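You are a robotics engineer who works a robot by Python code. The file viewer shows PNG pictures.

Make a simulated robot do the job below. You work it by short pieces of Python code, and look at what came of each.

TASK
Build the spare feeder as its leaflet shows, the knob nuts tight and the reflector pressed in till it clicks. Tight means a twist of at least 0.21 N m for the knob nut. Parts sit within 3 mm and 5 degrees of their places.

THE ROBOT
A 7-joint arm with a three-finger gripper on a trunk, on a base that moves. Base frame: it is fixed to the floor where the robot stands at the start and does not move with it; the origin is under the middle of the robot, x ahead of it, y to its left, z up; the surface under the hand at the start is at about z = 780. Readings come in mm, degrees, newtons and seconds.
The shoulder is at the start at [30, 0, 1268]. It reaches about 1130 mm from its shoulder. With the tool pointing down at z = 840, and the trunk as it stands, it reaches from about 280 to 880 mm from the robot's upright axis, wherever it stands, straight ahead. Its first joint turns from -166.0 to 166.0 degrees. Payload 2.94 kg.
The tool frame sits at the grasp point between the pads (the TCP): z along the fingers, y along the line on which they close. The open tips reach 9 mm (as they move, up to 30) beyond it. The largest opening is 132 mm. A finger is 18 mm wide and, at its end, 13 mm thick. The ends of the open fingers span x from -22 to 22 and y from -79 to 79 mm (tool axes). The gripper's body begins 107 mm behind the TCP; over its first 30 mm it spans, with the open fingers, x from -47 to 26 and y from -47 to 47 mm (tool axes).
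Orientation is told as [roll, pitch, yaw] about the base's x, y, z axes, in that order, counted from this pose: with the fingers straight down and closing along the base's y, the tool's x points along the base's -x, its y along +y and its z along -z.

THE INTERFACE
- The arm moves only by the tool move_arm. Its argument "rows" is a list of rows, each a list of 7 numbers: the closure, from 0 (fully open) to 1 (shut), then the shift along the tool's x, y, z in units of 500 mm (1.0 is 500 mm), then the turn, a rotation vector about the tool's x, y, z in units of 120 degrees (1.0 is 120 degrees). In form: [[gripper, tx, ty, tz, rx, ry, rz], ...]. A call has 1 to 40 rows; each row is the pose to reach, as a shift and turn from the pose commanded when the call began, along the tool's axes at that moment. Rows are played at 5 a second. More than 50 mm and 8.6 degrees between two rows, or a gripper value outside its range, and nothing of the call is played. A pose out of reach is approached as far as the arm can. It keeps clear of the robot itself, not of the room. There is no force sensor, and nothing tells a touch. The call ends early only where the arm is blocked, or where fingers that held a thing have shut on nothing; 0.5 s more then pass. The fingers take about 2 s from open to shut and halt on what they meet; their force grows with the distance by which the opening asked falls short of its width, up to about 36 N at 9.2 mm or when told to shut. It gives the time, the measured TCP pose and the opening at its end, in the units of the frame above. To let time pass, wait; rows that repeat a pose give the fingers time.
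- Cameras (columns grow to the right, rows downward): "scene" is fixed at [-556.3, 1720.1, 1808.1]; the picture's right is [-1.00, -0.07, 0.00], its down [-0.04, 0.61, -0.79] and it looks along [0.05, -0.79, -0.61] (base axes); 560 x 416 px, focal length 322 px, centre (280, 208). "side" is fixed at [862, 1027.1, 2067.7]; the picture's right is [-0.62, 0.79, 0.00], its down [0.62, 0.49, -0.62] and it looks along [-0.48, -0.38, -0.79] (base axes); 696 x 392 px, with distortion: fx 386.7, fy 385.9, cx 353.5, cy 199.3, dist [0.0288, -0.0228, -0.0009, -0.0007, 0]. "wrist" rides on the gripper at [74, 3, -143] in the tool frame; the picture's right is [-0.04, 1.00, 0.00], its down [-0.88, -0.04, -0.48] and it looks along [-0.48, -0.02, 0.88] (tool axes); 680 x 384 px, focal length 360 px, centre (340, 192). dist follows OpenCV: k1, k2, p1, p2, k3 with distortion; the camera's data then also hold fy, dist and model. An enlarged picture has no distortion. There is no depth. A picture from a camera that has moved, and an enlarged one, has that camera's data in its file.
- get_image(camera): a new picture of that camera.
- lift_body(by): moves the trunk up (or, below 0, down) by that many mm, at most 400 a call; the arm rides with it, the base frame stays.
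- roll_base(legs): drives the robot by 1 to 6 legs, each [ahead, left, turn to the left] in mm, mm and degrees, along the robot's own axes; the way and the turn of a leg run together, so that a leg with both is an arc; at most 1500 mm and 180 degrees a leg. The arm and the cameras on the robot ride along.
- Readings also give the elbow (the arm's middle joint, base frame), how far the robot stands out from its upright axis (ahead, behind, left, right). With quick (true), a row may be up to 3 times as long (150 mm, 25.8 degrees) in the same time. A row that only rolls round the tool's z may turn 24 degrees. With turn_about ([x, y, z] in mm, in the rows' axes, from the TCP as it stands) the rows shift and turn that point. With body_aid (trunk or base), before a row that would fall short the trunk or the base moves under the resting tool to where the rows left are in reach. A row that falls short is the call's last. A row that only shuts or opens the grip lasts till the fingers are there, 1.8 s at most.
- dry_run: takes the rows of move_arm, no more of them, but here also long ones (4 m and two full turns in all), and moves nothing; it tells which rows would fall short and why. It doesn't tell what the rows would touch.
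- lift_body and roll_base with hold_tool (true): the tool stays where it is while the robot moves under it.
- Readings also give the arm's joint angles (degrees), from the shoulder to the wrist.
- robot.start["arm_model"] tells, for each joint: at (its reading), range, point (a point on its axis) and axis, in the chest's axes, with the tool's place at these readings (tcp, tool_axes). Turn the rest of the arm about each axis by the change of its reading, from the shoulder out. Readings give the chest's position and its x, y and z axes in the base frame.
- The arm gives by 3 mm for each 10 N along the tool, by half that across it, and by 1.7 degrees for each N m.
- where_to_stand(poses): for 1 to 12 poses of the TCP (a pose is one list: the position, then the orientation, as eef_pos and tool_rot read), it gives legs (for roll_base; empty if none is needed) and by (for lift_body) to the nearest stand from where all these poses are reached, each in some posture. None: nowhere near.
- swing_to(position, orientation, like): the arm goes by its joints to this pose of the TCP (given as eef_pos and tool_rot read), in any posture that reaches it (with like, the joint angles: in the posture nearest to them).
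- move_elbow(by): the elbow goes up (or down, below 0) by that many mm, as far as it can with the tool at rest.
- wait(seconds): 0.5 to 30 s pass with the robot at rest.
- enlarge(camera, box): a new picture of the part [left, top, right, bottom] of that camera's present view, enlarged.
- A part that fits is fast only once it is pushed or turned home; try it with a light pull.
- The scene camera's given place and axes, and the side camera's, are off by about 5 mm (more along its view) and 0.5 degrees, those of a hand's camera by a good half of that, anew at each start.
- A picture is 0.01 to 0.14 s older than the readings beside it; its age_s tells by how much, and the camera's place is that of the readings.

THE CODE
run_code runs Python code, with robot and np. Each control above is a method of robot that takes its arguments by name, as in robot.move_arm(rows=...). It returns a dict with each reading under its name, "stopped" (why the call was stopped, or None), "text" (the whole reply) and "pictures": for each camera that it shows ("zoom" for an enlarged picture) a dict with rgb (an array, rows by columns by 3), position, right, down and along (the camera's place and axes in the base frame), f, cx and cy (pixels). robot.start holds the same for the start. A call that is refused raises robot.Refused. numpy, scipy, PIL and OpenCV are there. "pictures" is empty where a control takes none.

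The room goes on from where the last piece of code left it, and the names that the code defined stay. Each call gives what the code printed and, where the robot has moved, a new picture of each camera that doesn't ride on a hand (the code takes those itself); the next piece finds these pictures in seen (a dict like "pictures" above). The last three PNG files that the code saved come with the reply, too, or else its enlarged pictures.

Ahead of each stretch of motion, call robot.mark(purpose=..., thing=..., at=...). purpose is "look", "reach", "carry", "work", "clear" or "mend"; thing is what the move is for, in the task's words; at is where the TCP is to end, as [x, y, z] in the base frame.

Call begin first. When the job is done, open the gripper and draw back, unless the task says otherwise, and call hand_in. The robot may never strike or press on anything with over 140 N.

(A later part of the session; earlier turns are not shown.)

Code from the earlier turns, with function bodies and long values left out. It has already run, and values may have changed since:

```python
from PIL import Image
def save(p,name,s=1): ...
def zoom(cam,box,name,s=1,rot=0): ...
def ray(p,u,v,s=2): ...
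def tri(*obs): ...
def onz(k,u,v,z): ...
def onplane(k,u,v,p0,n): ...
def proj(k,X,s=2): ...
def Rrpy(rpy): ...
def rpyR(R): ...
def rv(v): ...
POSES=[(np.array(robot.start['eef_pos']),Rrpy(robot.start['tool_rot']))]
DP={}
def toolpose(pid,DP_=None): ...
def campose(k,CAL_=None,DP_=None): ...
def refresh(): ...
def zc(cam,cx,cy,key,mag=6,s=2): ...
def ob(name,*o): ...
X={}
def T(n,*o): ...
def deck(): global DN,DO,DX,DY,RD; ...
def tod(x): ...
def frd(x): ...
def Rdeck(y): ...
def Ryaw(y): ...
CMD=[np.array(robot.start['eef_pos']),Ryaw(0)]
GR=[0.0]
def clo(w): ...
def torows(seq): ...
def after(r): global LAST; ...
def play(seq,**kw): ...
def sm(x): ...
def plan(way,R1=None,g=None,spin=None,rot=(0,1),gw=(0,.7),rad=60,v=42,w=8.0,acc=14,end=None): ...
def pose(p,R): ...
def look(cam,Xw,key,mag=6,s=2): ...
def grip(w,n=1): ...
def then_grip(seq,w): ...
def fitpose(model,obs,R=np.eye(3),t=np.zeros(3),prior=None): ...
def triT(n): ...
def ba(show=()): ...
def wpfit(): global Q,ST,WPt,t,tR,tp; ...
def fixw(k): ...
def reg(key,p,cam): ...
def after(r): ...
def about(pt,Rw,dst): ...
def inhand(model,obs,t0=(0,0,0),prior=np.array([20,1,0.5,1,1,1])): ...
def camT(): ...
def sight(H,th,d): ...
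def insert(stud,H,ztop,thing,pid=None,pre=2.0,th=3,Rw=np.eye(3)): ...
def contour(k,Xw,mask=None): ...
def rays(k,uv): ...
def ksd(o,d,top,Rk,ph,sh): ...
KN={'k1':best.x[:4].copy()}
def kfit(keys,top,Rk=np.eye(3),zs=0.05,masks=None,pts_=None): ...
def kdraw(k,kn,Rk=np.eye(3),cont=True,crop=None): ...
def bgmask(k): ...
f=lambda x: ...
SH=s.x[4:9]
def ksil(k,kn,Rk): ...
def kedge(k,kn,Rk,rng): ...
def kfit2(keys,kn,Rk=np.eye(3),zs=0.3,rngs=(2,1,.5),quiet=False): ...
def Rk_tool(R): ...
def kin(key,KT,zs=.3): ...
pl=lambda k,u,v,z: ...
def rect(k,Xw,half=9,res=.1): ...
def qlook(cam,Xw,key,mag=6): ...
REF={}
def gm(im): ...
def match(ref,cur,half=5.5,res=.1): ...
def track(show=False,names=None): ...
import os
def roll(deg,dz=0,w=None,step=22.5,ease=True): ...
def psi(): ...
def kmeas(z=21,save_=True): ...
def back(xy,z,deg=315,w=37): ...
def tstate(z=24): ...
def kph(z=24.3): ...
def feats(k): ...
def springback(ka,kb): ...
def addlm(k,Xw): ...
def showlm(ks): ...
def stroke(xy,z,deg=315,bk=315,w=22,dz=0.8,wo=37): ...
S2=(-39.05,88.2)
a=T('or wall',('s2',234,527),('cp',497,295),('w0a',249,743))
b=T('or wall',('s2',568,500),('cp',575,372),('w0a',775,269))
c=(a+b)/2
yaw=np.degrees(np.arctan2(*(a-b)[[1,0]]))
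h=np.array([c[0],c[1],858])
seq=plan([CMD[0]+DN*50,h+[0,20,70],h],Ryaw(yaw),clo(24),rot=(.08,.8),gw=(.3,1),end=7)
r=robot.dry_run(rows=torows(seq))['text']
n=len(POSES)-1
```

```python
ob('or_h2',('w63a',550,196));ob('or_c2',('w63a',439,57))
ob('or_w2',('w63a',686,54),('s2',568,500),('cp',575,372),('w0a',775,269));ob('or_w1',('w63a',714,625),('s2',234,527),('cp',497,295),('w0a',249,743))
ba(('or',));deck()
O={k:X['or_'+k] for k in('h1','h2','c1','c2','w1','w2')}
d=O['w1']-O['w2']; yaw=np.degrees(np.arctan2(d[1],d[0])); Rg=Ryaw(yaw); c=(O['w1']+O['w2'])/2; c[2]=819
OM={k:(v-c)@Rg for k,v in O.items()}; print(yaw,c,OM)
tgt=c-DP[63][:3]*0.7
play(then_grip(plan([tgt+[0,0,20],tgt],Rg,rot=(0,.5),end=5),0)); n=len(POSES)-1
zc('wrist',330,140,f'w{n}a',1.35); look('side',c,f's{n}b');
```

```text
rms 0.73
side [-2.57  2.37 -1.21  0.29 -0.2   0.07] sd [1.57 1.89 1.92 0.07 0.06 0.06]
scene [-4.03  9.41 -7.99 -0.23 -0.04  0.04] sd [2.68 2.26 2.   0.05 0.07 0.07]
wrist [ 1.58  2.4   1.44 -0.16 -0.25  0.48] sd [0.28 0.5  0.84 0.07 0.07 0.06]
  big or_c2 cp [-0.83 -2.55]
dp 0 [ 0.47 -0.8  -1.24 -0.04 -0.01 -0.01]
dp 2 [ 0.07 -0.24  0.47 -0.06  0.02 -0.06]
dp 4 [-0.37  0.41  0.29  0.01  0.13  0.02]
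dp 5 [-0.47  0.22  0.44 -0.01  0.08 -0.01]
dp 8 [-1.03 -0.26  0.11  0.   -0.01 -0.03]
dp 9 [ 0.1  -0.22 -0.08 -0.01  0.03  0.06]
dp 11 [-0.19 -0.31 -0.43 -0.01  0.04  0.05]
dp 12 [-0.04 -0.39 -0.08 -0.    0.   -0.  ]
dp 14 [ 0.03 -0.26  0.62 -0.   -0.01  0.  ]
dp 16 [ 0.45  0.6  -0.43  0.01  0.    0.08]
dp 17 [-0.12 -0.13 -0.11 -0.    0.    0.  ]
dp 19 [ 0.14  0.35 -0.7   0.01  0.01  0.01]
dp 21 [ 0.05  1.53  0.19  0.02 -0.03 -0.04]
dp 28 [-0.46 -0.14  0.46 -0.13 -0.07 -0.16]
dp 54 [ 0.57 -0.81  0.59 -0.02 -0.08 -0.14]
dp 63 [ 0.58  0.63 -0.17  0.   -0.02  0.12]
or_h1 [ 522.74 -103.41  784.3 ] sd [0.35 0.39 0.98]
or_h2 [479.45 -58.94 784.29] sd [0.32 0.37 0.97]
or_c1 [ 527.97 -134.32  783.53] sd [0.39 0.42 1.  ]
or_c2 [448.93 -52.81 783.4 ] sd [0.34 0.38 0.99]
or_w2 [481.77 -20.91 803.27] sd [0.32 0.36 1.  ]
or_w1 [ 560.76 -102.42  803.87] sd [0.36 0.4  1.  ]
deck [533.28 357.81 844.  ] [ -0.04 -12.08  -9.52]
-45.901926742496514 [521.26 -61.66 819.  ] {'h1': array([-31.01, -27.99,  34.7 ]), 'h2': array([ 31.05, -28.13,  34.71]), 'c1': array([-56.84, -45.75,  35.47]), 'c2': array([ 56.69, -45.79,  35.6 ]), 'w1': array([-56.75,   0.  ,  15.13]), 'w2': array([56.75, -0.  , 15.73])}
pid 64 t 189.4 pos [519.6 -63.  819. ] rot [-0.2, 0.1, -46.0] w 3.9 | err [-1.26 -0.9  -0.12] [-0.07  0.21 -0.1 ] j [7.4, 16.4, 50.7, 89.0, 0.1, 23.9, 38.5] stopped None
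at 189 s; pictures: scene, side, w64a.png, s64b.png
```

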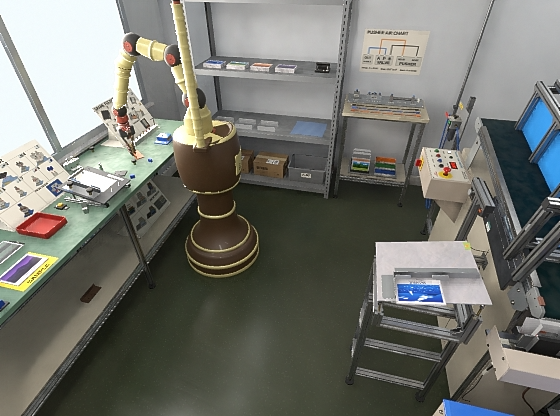

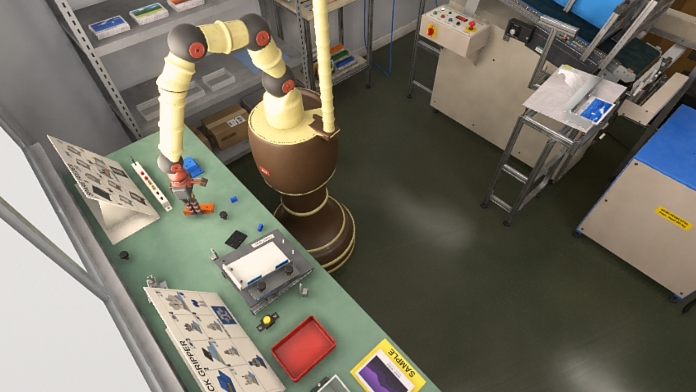

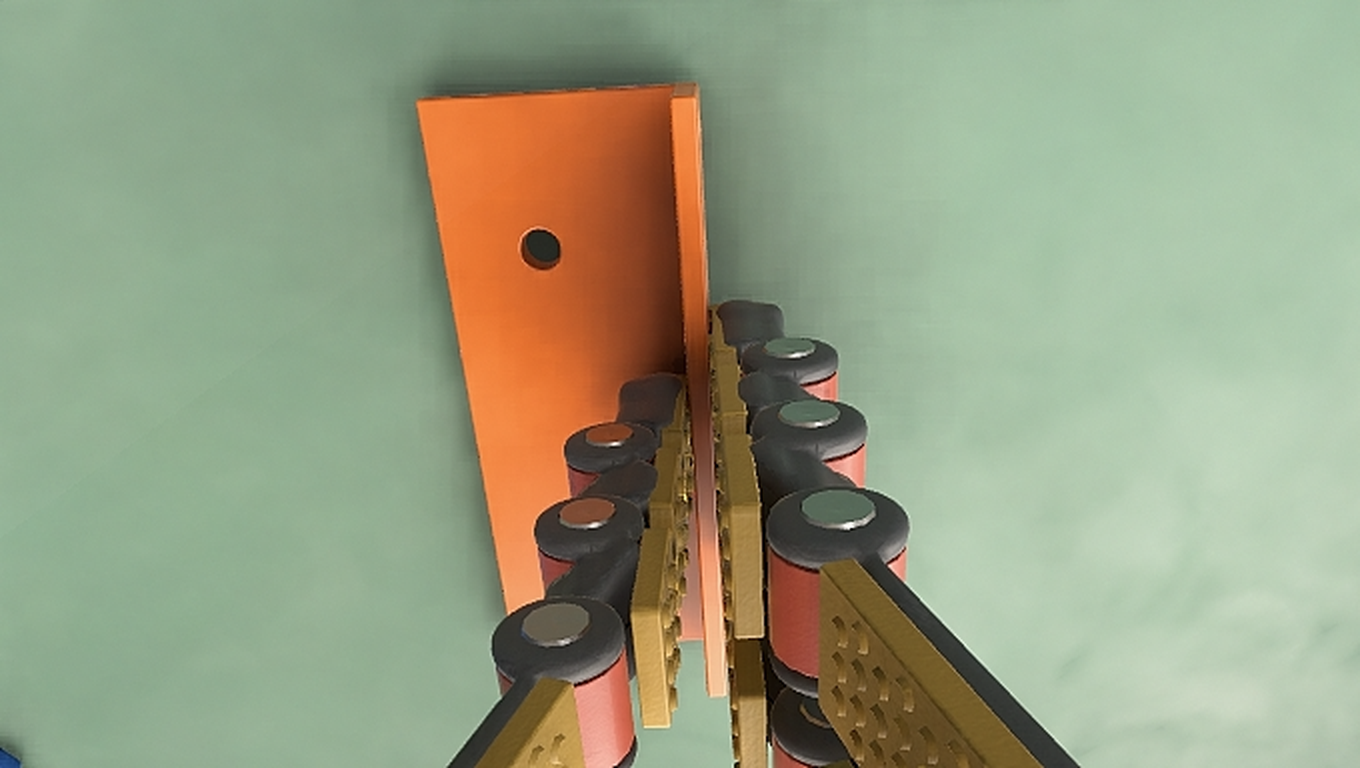

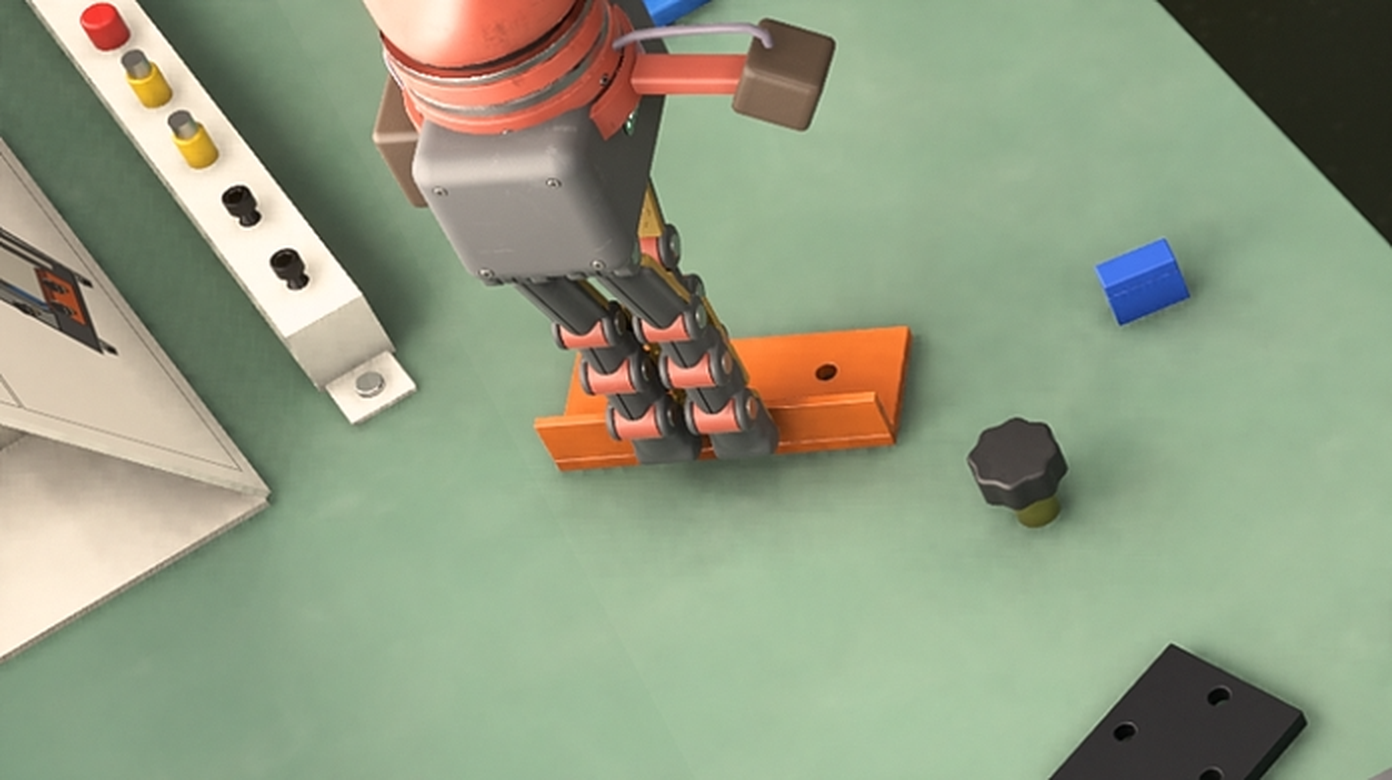

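```python
rQ,rt=inhand(OM,[('h2','w64a',540,248),('c2','w64a',417,101),('w2','w64a',685,97),('w1','w64a',717,696)],prior=np.array([20,1,.5,.3,.3,1]))
H=rQ@OM['h2']+rt; H1=rQ@OM['h1']+rt; print(H,H1)
sd=tod(X['s4'])-tod(X['s3']); ya=np.degrees(np.arctan2(sd[1],sd[0]))-np.degrees(np.arctan2((H1-H)[1],-(H1-H)[0])); print(sd,ya)
R=Rdeck(ya); hov=X['s3']-R@sight(H,6,10.5)
robot.mark(purpose='carry',thing='orange stop of the spare feeder',at=list(X['s3']-DN*13.8-R@H))
seq=plan([CMD[0]+[0,0,95],hov+DN*50,hov],R,rot=(.15,.85),end=5); r=robot.dry_run(rows=torows(seq))['text']; print(len(seq),r); assert r.startswith('every')
play(seq); n=len(POSES)-1
look('wrist',X['s3'],f'w{n}a',6); zc('wrist',340,192,f'w{n}',1); look('side',frd([-100,-13,20]),f's{n}a'); print(proj(f'w{n}a',X['s3']),proj(f'w{n}a',CMD[0]+CMD[1]@H))
del REF['s3'],REF['s4'],REF['lipB']; track();
```

```text
fit d [ 0.3  -0.05 -0.  ] [ 0.04 -0.01  0.27] sd [0.15 0.17 0.34 0.27 0.23 0.13] res [1.04 0.88 0.35 0.23]
[ 31.47 -28.06  34.69] [-30.58 -28.21  34.67]
[ -0.1  -61.84   0.13] -89.95086248474324
20 every row is in reach
pid 65 t 194.4 pos [440.9 361.  891. ] rot [11.8, -0.2, -99.3] w 3.9 | err [-0.09 -0.49  0.3 ] [-0.1   0.31  0.18] j [-46.1, 7.7, 54.3, 84.5, -21.4, 28.2, 163.9] stopped None
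[679.89 382.79] [668.91 399.79]
  track: off [ 0.27  0.78 -0.61] rot [-0.04 -0.   -0.01] sd z,yaw [0.76 0.17] tcp deck [-79.54 -10.9   64.23] [('cD', 0.0), ('hole', 0.1), ('lipA', 0.1), ('pin1', 0.1)]
at 194 s; pictures: scene, side, w65a.png, w65.png, s65a.png
```

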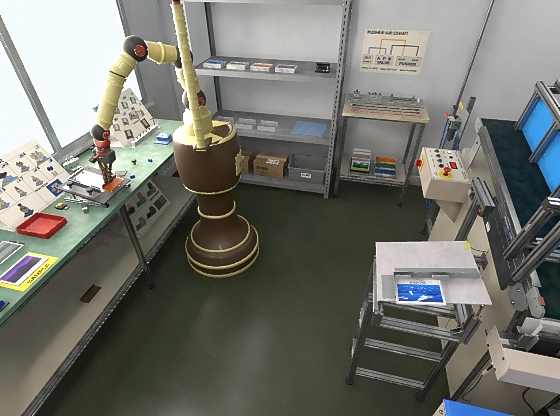

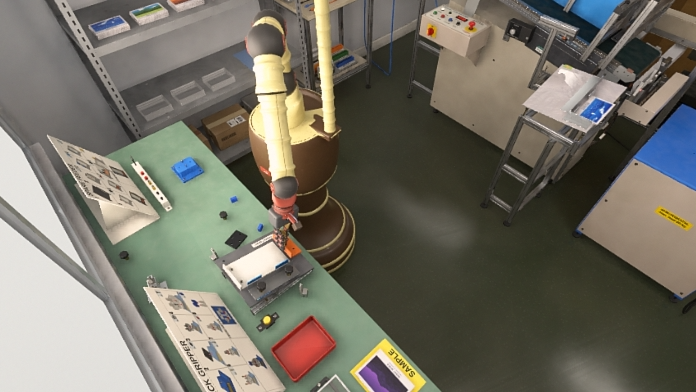

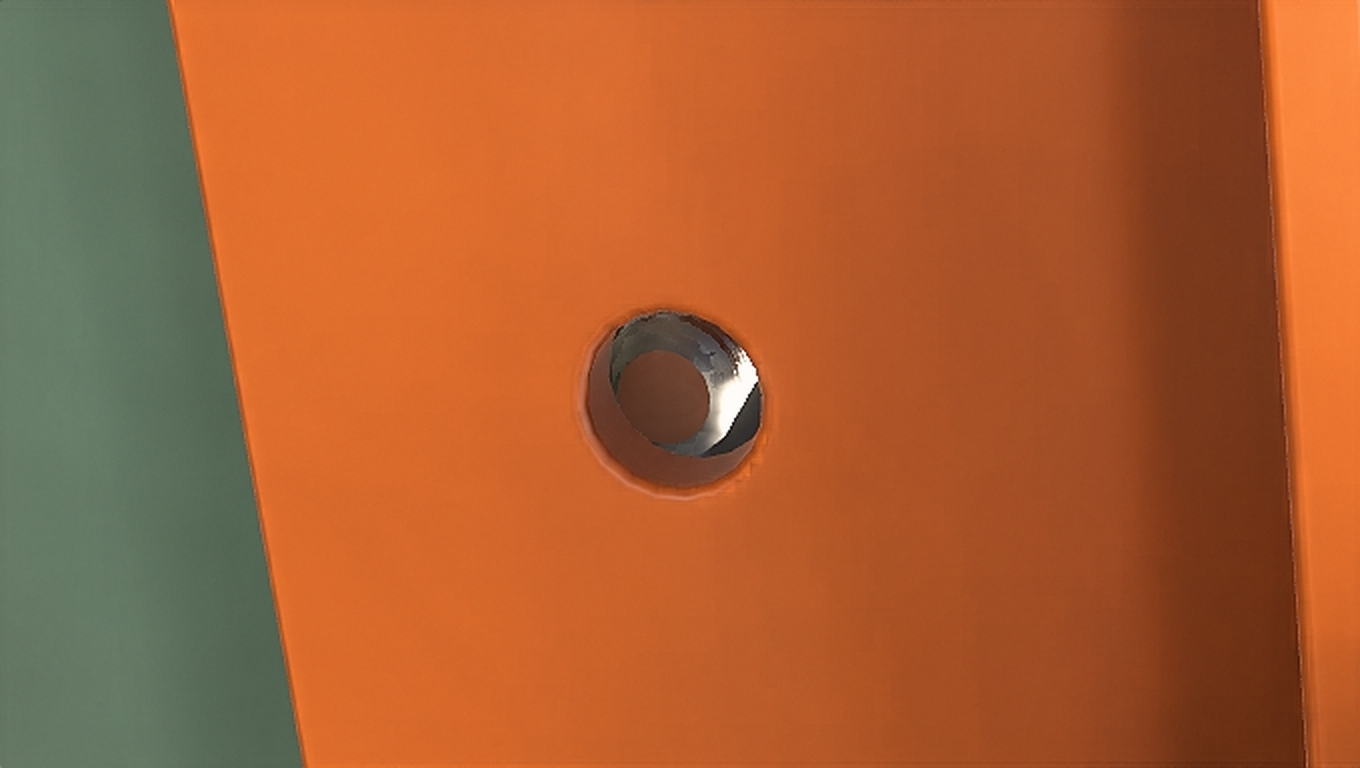

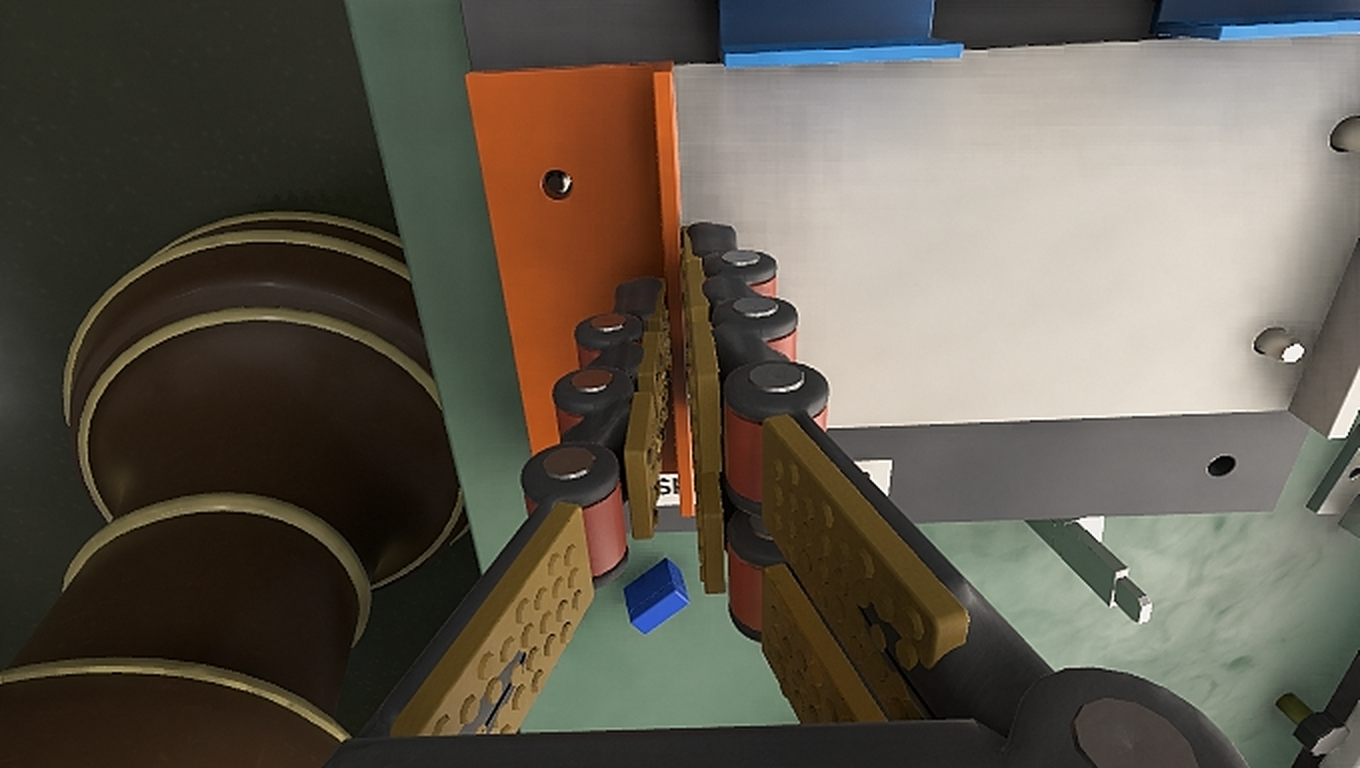

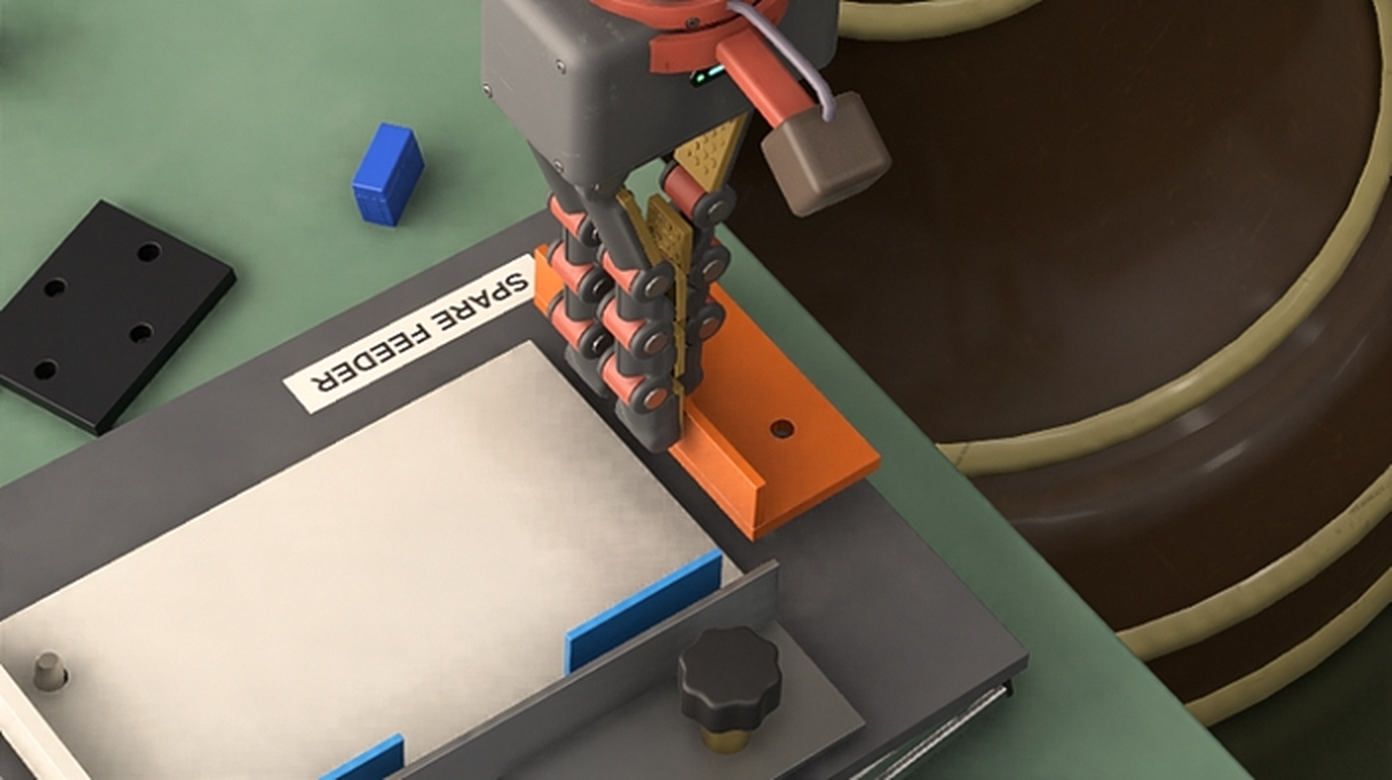

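```python
ob('s3',('w65a',663,397));ob('hole',('w65',1221,465));ob('cD',('w65',1275,511));ob('pin1',('w65',1291,352))
ba(('s3','s4'));deck()
tp,tR=toolpose(65); H=(onplane('w65a',674,402,tp+tR@H,tR[:,2])-tp)@tR; print(H, tod(tp+tR@H1),tod(X['s4']),tod(onplane('s65a',783,428,tp+tR@H,DN)))
insert(X['s3']-DX*0.1+DP[65][:3]*0.25,H,6.0,'orange stop of the spare feeder',th=6,pre=1.0); n=len(POSES)-1
zc('wrist',330,140,f'w{n}a',1.35); look('scene',frd([-100,-13,10]),'ck'); track(); print(proj(f'w{n}a',X['s3']))
```

```text
rms 0.73
side [-2.52  2.06 -1.25  0.29 -0.2   0.07] sd [1.56 1.88 1.91 0.07 0.06 0.06]
scene [-3.9   9.33 -7.73 -0.23 -0.04  0.04] sd [2.64 2.24 1.98 0.05 0.06 0.07]
wrist [ 1.61  2.4   1.45 -0.14 -0.26  0.47] sd [0.27 0.5  0.84 0.07 0.06 0.06]
  big or_c2 cp [-0.83 -2.56]
dp 0 [ 0.51 -0.79 -1.26 -0.03 -0.02 -0.02]
dp 2 [ 0.05 -0.28  0.46 -0.05  0.02 -0.07]
dp 4 [-0.47  0.37  0.32  0.01  0.13  0.01]
dp 5 [-0.58  0.21  0.53 -0.02  0.06 -0.02]
dp 8 [-1.09 -0.33  0.13  0.   -0.01 -0.03]
dp 9 [ 0.03 -0.27 -0.06 -0.02  0.03  0.06]
dp 11 [-0.2  -0.3  -0.36 -0.01  0.04  0.05]
dp 12 [-0.02 -0.37 -0.06 -0.    0.   -0.  ]
dp 14 [-0.02 -0.24  0.62 -0.   -0.01 -0.  ]
dp 16 [ 0.39  0.55 -0.44  0.01 -0.    0.07]
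dp 17 [-0.16 -0.17 -0.15 -0.    0.    0.  ]
dp 19 [ 0.17  0.33 -0.69  0.01  0.01  0.01]
dp 21 [-0.03  1.48  0.17  0.02 -0.04 -0.05]
dp 28 [-0.58 -0.15  0.53 -0.14 -0.06 -0.16]
dp 54 [ 0.42 -0.86  0.62 -0.03 -0.08 -0.15]
dp 63 [ 0.56  0.59 -0.16  0.   -0.02  0.12]
dp 65 [ 0.82  0.38 -0.25  0.04  0.03  0.07]
s3 [426.75 394.14 840.4 ] sd [0.38 0.41 1.06]
s4 [416.41 333.05 840.47] sd [0.35 0.44 1.05]
deck [533.18 357.82 844.06] [ -0.04 -12.1   -9.51]
[ 31.4  -27.86  34.69] [-107.23  -41.74   29.72] [-109.36  -43.73   19.75] [-107.02   20.36   29.75]
hole now [-106.99   20.25   29.75] stud [-109.2    18.36   19.6 ]
pid 66 t 196.7 pos [444.9 358.4 867.4] rot [11.8, -0.2, -99.3] w 3.9 | err [ 1.44 -0.74  0.39] [-0.1   0.31  0.18] j [-45.8, 9.7, 55.7, 83.1, -22.7, 26.3, 165.1] stopped None
  track: off [0.27 0.23 0.08] rot [ 0.  -0.   0.1] sd z,yaw [1.03 0.41] tcp deck [-81.65 -13.31  41.11] [('hole', 0.0)]
[530.93 266.73]
at 197 s; pictures: scene, side, w66a.png, ck.png
```

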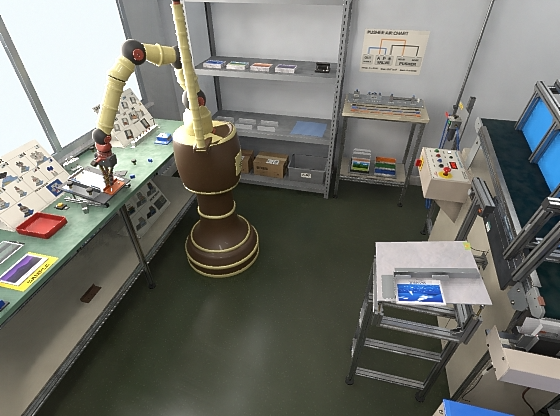

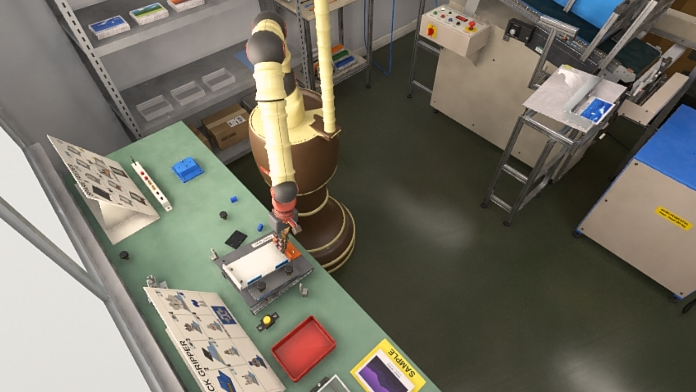

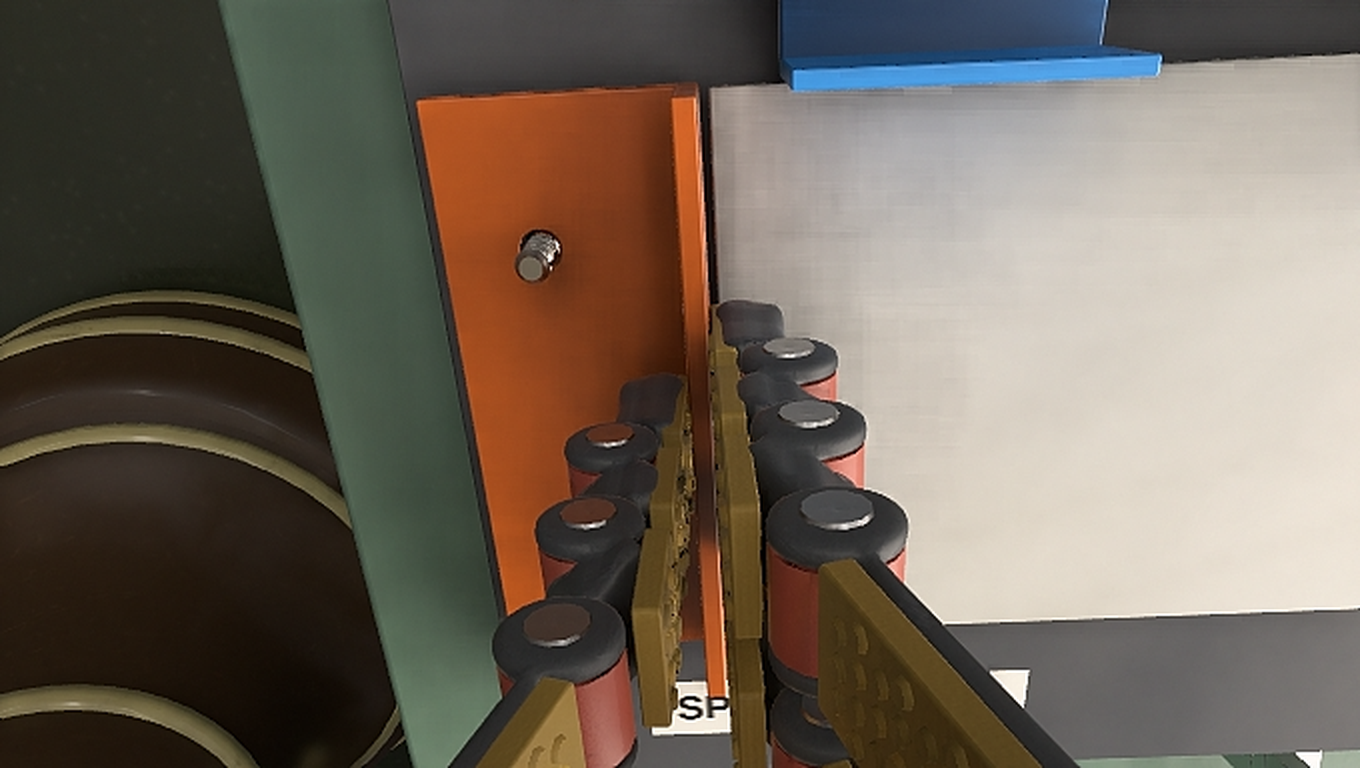

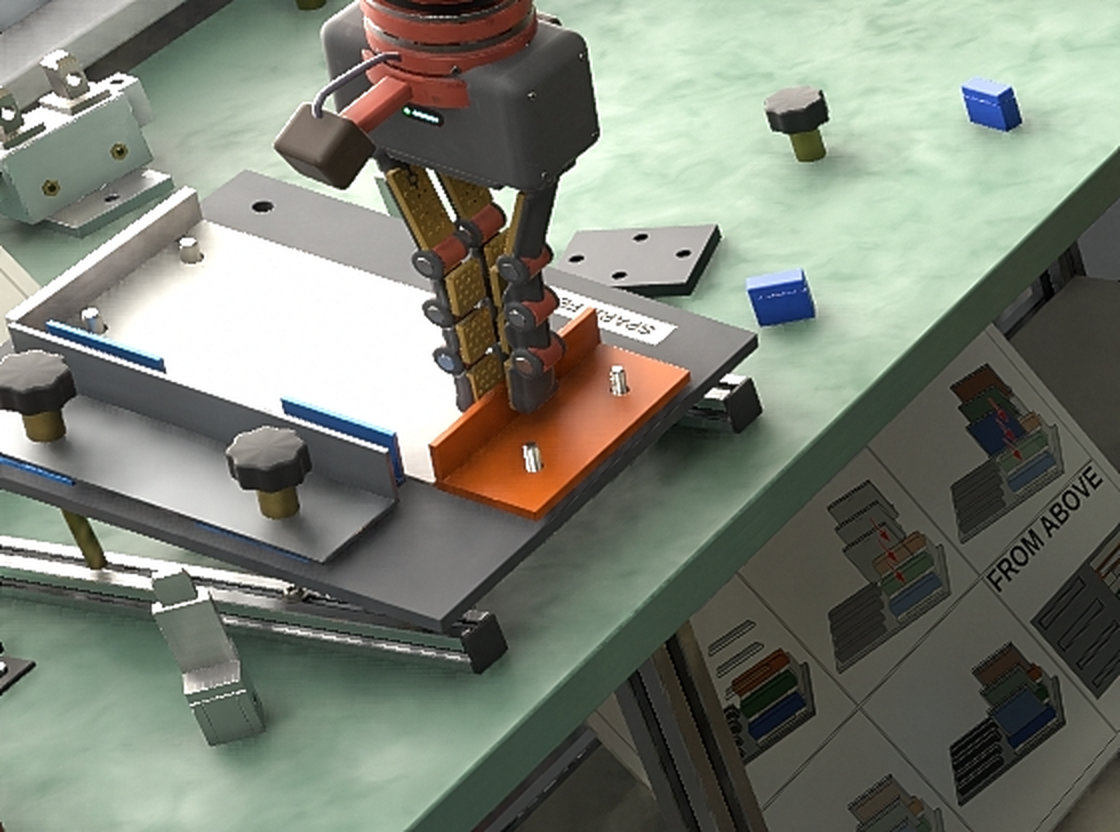

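```python
ob('s3',('w66a',531,268))
robot.mark(purpose='clear',thing='orange stop of the spare feeder',at=list(CMD[0]))
play(grip(22))
kn=KN['k1']; yaw=kn[3]+22.5+45; h=np.array([kn[0],kn[1],853])
seq=plan([CMD[0]+DN*70,h+[0,10,75],h],Ryaw(yaw),clo(44),rot=(.1,.95),gw=(.25,1),end=6,w=8.3); r=robot.dry_run(rows=torows(seq))['text']; print(len(seq),r); assert r.startswith('every')
robot.mark(purpose='reach',thing='third knob nut',at=[kn[0],kn[1],831.6])
play(seq); n=len(POSES)-1
look('side',frd([-40,0,0]),f's{n}a'); qlook('wrist',kn[:3],f'w{n}a',4)
kw=kfit2([f'w{n}a'],kn,zs=2,rngs=(3,2,1,.5)); print(kw[:3]-CMD[0])
Image.fromarray(kdraw(f'w{n}a',kw,cont=False)[::2,::2]).save(f'w{n}a.png')
assert np.linalg.norm(kw[:2]-kn[:2])<2.5
tgt=np.r_[kn[:2]+0.7*(kw[:2]-kn[:2]),831.6]
play(then_grip(plan([tgt+[0,0,10],tgt],end=4,v=10),0)); KT,_=kmeas(20)
```

```text
pid 67 t 197.7 pos [442.8 360.7 867. ] rot [11.7, -0.2, -99.3] w 22.2 | err [-0.66  1.56 -0.01] [-0.09  0.4   0.18] j [-45.7, 9.9, 55.6, 83.1, -22.6, 26.3, 165.0] stopped None
27 every row is in reach
pid 68 t 203.4 pos [468.3  39.1 855.4] rot [0.2, 0.1, 69.3] w 43.7 | err [-1.28 -1.08  2.4 ] [-0.02  0.22  0.02] j [-5.0, 9.3, 47.8, 101.4, 0.1, 21.4, -64.3] stopped None
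kfit [470.8   40.45 811.12   1.52] n 120 med 0.048
[  1.23   0.27 -41.88]
pid 69 t 205.5 pos [470.   40.6 834.2] rot [0.2, 0.3, 69.3] w 27.8 | err [-0.44  0.23  2.6 ] [-0.21  0.29  0.02] j [-5.2, 12.0, 48.8, 99.7, -0.4, 19.6, -63.7] stopped None
knob in hand [ 0.69  0.07 20.55] phase 0.1
  knob top deck [ -16.36 -324.09  -30.5 ]
at 206 s; pictures: scene, side, s68a.png, w68a.png, w69a.png
```

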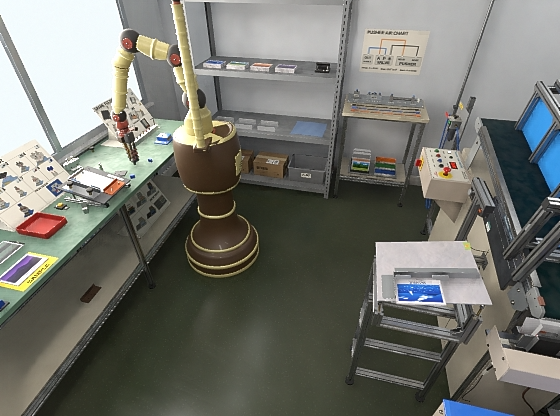

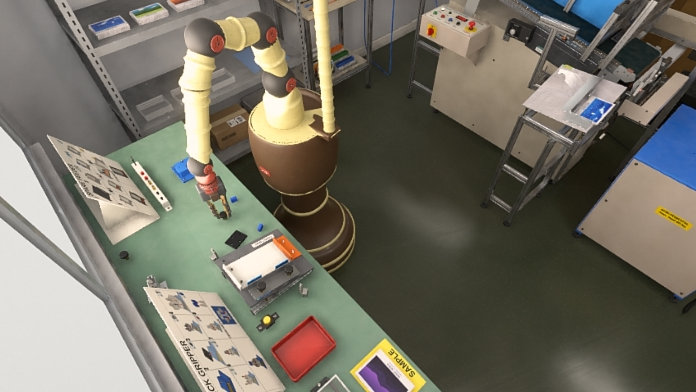

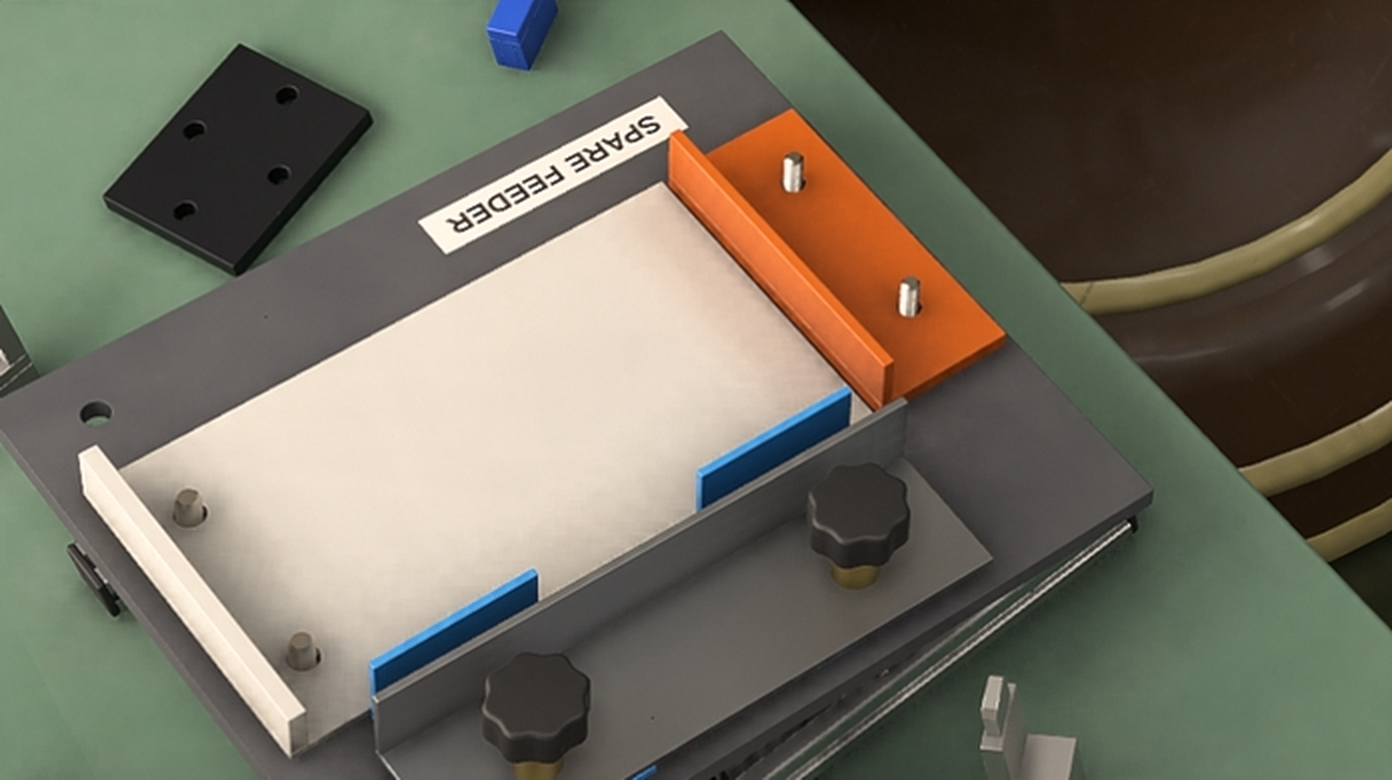

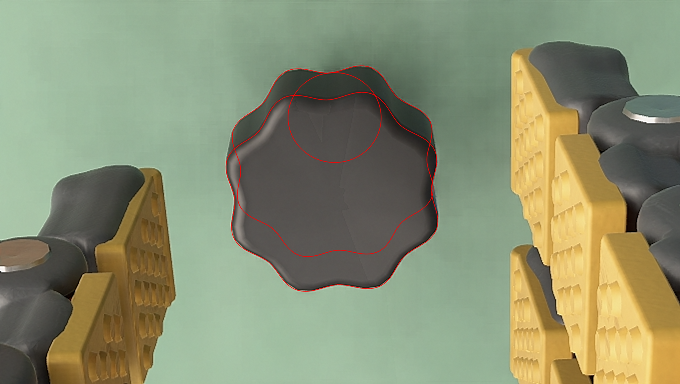

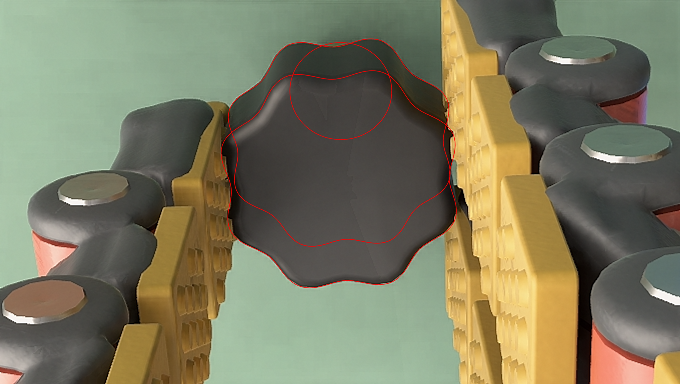

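```python
KB=KT+[0,0,SH[4]]
R=Rdeck(238); hov=X['s3']+DN*32-R@KB
robot.mark(purpose='carry',thing='third knob nut',at=list(X['s3']-DN*10-R@KB))
seq=plan([CMD[0]+[0,3,100],hov+DN*30,hov],R,rot=(.06,.94),end=6,rad=70,w=8.3); r=robot.dry_run(rows=torows(seq))['text']; print(len(seq),r); assert r.startswith('every')
print(min(p[2]-56 for p,_,_ in seq if 200<p[1]<380))
play(seq); n=len(POSES)-1
look('wrist',CMD[0]+CMD[1]@KB,f'w{n}b',4); zc('wrist',340,192,f'w{n}',1); print(proj(f'w{n}b',X['s3'])); t_,kn=kmeas(20.5,False); track();
```

```text
26 every row is in reach
885.8610568936485
pid 70 t 211.1 pos [408.2 396.8 926. ] rot [10.1, 6.3, -131.3] w 27.8 | err [-0.24  0.08  1.43] [ 0.12  0.2  -0.34] j [-51.4, 13.8, 36.9, 96.0, -21.7, 28.9, -158.1] stopped None
[682.39 249.32]
knob in hand [ 0.65  0.06 20.68] phase 0.1
  knob top deck [-109.29   18.2    85.2 ]
  track: off [0. 0. 0.] rot [0. 0. 0.] sd z,yaw [2.   0.59] tcp deck [-109.69   17.68  105.88] []
at 211 s; pictures: scene, side, w70b.png, w70.png
```

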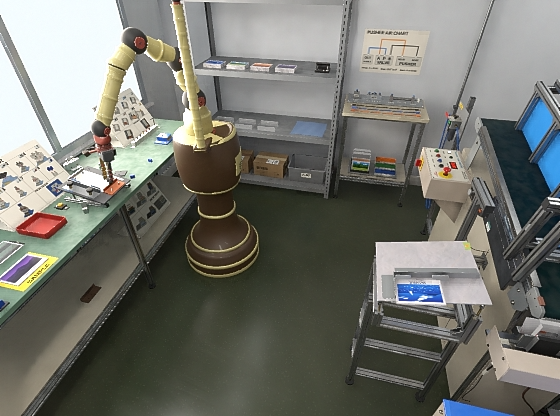

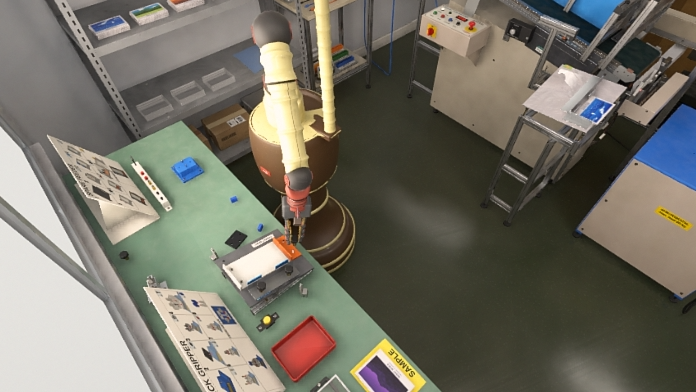

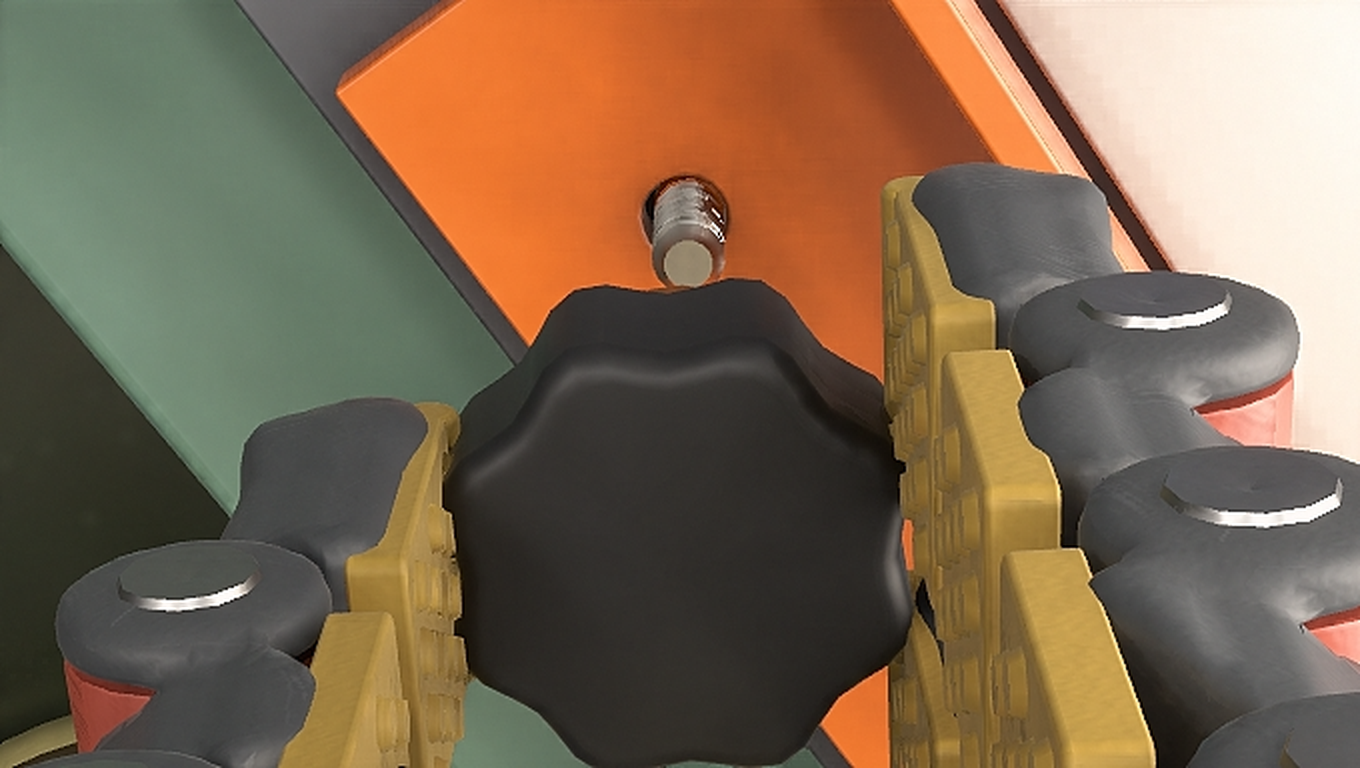

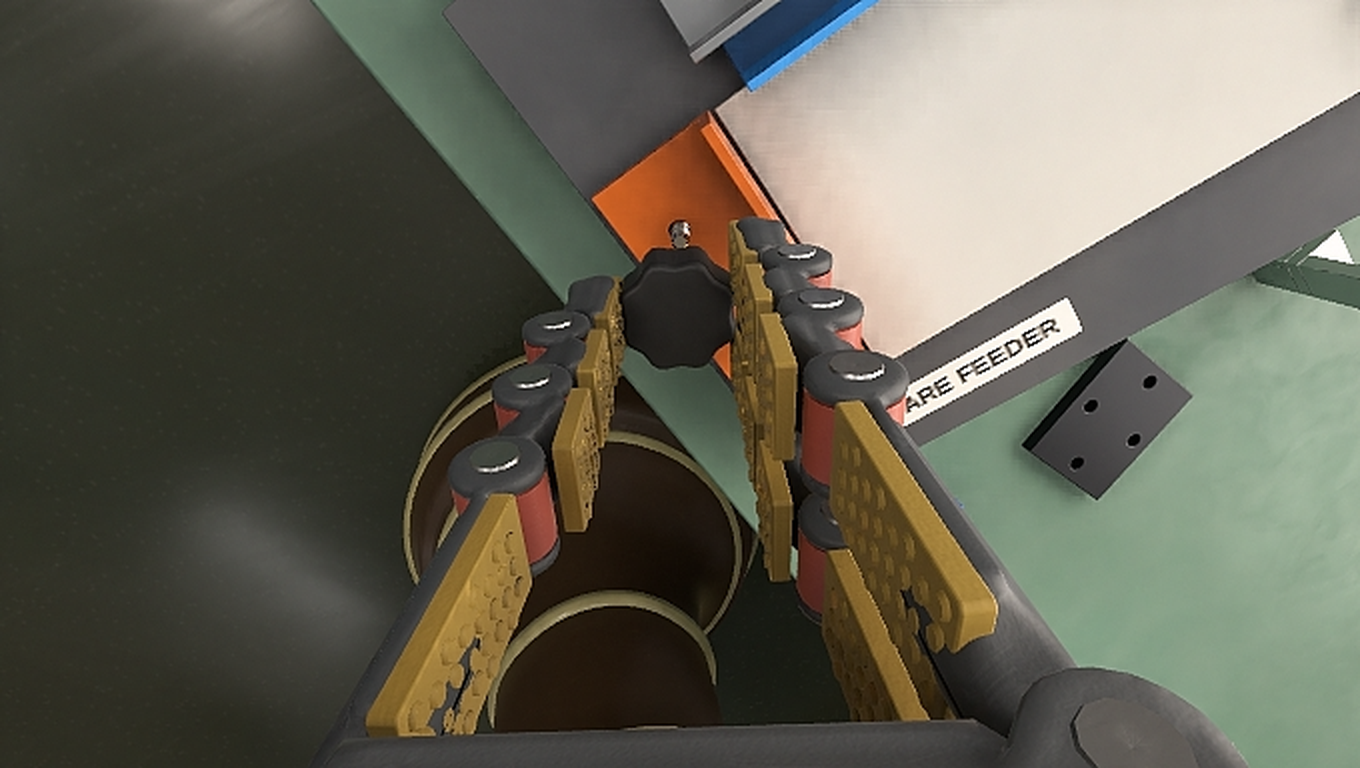

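```python
ob('s3',('w70b',688,263));ob('cB',('w70',443,15));ob('lb2',('w70',1083,331))
ob('wp1d',('w70',716,110),('s25a',911,264) if 0 else ('s8a',989,331),('w66a',710,88))
ba(('s3','s4'));deck()
for k in('rc2','bw'): del REF[k]
new=dict(cB=X['cB'],lb2=X['lb2'],lb3=pl('w70',1068,298,.3),oc1=pl('w70b',337,93,5.8),wp1=X['wp1d'],bw2=pl('w70',752,91,27),rw2=pl('w70',696,62,32.5),ow1=pl('w70',701,129,25.5))
for k,v in new.items(): addlm(k,v)
showlm(list(new))
off=RD.T@DP[70][:3]; print('off',off)
KT=np.array([.67,.06,20.6]); KB=KT+[0,0,SH[4]]
p1=X['s3']+DN*1.5-CMD[1]@KB-RD@(off*[.8,.8,.5])
play(plan([p1+DN*10,p1],v=14,acc=8,end=4,rad=5)); track(); tp,tR=toolpose(len(POSES)-1); print(tod(tp+tR@KB),tod(X['s3']))
look('scene',X['s3'],'ck'); Image.fromarray(kdraw('ck',np.r_[tp+tR@KT,22.5],Rk_tool(tR),cont=False,crop=110)).save('ck.png')
```

```text
rms 0.74
side [-2.71  1.85 -1.25  0.29 -0.19  0.05] sd [1.56 1.87 1.87 0.07 0.06 0.05]
scene [-3.19  8.91 -7.46 -0.23 -0.06  0.03] sd [2.58 2.22 1.97 0.05 0.06 0.07]
wrist [ 1.61  2.41  1.42 -0.13 -0.27  0.46] sd [0.27 0.5  0.83 0.07 0.06 0.06]
  big or_c2 cp [-0.86 -2.56]
dp 0 [ 0.58 -0.75 -1.31 -0.02 -0.02 -0.01]
dp 2 [ 0.04 -0.27  0.46 -0.05  0.02 -0.06]
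dp 4 [-0.54  0.23  0.32  0.01  0.13  0.02]
dp 5 [-0.66  0.08  0.56 -0.03  0.06 -0.01]
dp 8 [-1.13 -0.46  0.17 -0.   -0.01 -0.03]
dp 9 [-0.02 -0.4  -0.02 -0.02  0.03  0.06]
dp 11 [-0.22 -0.34 -0.38 -0.01  0.04  0.05]
dp 12 [-0.04 -0.42 -0.09 -0.    0.   -0.  ]
dp 14 [-0.1  -0.26  0.62 -0.   -0.    0.  ]
dp 16 [ 0.34  0.48 -0.42  0.01  0.    0.07]
dp 17 [-0.19 -0.24 -0.17 -0.    0.    0.  ]
dp 19 [ 0.25  0.33 -0.69  0.01  0.01  0.01]
dp 21 [-0.09  1.41  0.15  0.02 -0.04 -0.04]
dp 28 [-0.72 -0.3   0.54 -0.15 -0.05 -0.15]
dp 54 [ 0.27 -1.05  0.67 -0.04 -0.07 -0.14]
dp 63 [ 0.59  0.53 -0.16  0.   -0.02  0.12]
dp 65 [ 0.76  0.33 -0.21  0.04  0.03  0.06]
dp 66 [ 0.2   0.23 -0.08  0.   -0.   -0.  ]
dp 70 [ 0.42  1.   -0.04  0.07 -0.01 -0.07]
s3 [426.68 394.16 840.53] sd [0.33 0.36 1.05]
s4 [416.28 332.92 840.51] sd [0.34 0.43 1.05]
deck [532.98 357.65 844.01] [ -0.06 -12.12  -9.46]
off [ 0.24  1.06 -0.09]
pid 71 t 212.4 pos [414.  394.7 895.3] rot [10.2, 6.3, -130.9] w 27.8 | err [-0.35 -0.17  0.37] [0.05 0.13 0.05] j [-50.9, 16.4, 38.5, 94.6, -24.3, 26.2, -156.1] stopped None
  track: off [-0.17  0.53  0.17] rot [ 0.04 -0.06  0.36] sd z,yaw [0.36 0.04] tcp deck [-109.87   17.65   75.83] [('lb2', 0.0), ('lb3', 0.0), ('oc1', 0.1), ('wp1', 0.1), ('bw2', 0.0), ('rw2', 0.1), ('ow1', 0.2)]
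[-109.43   18.23   21.6 ] [-109.12   18.51   19.89]
at 212 s; pictures: scene, side, lm.png, ck.png
```

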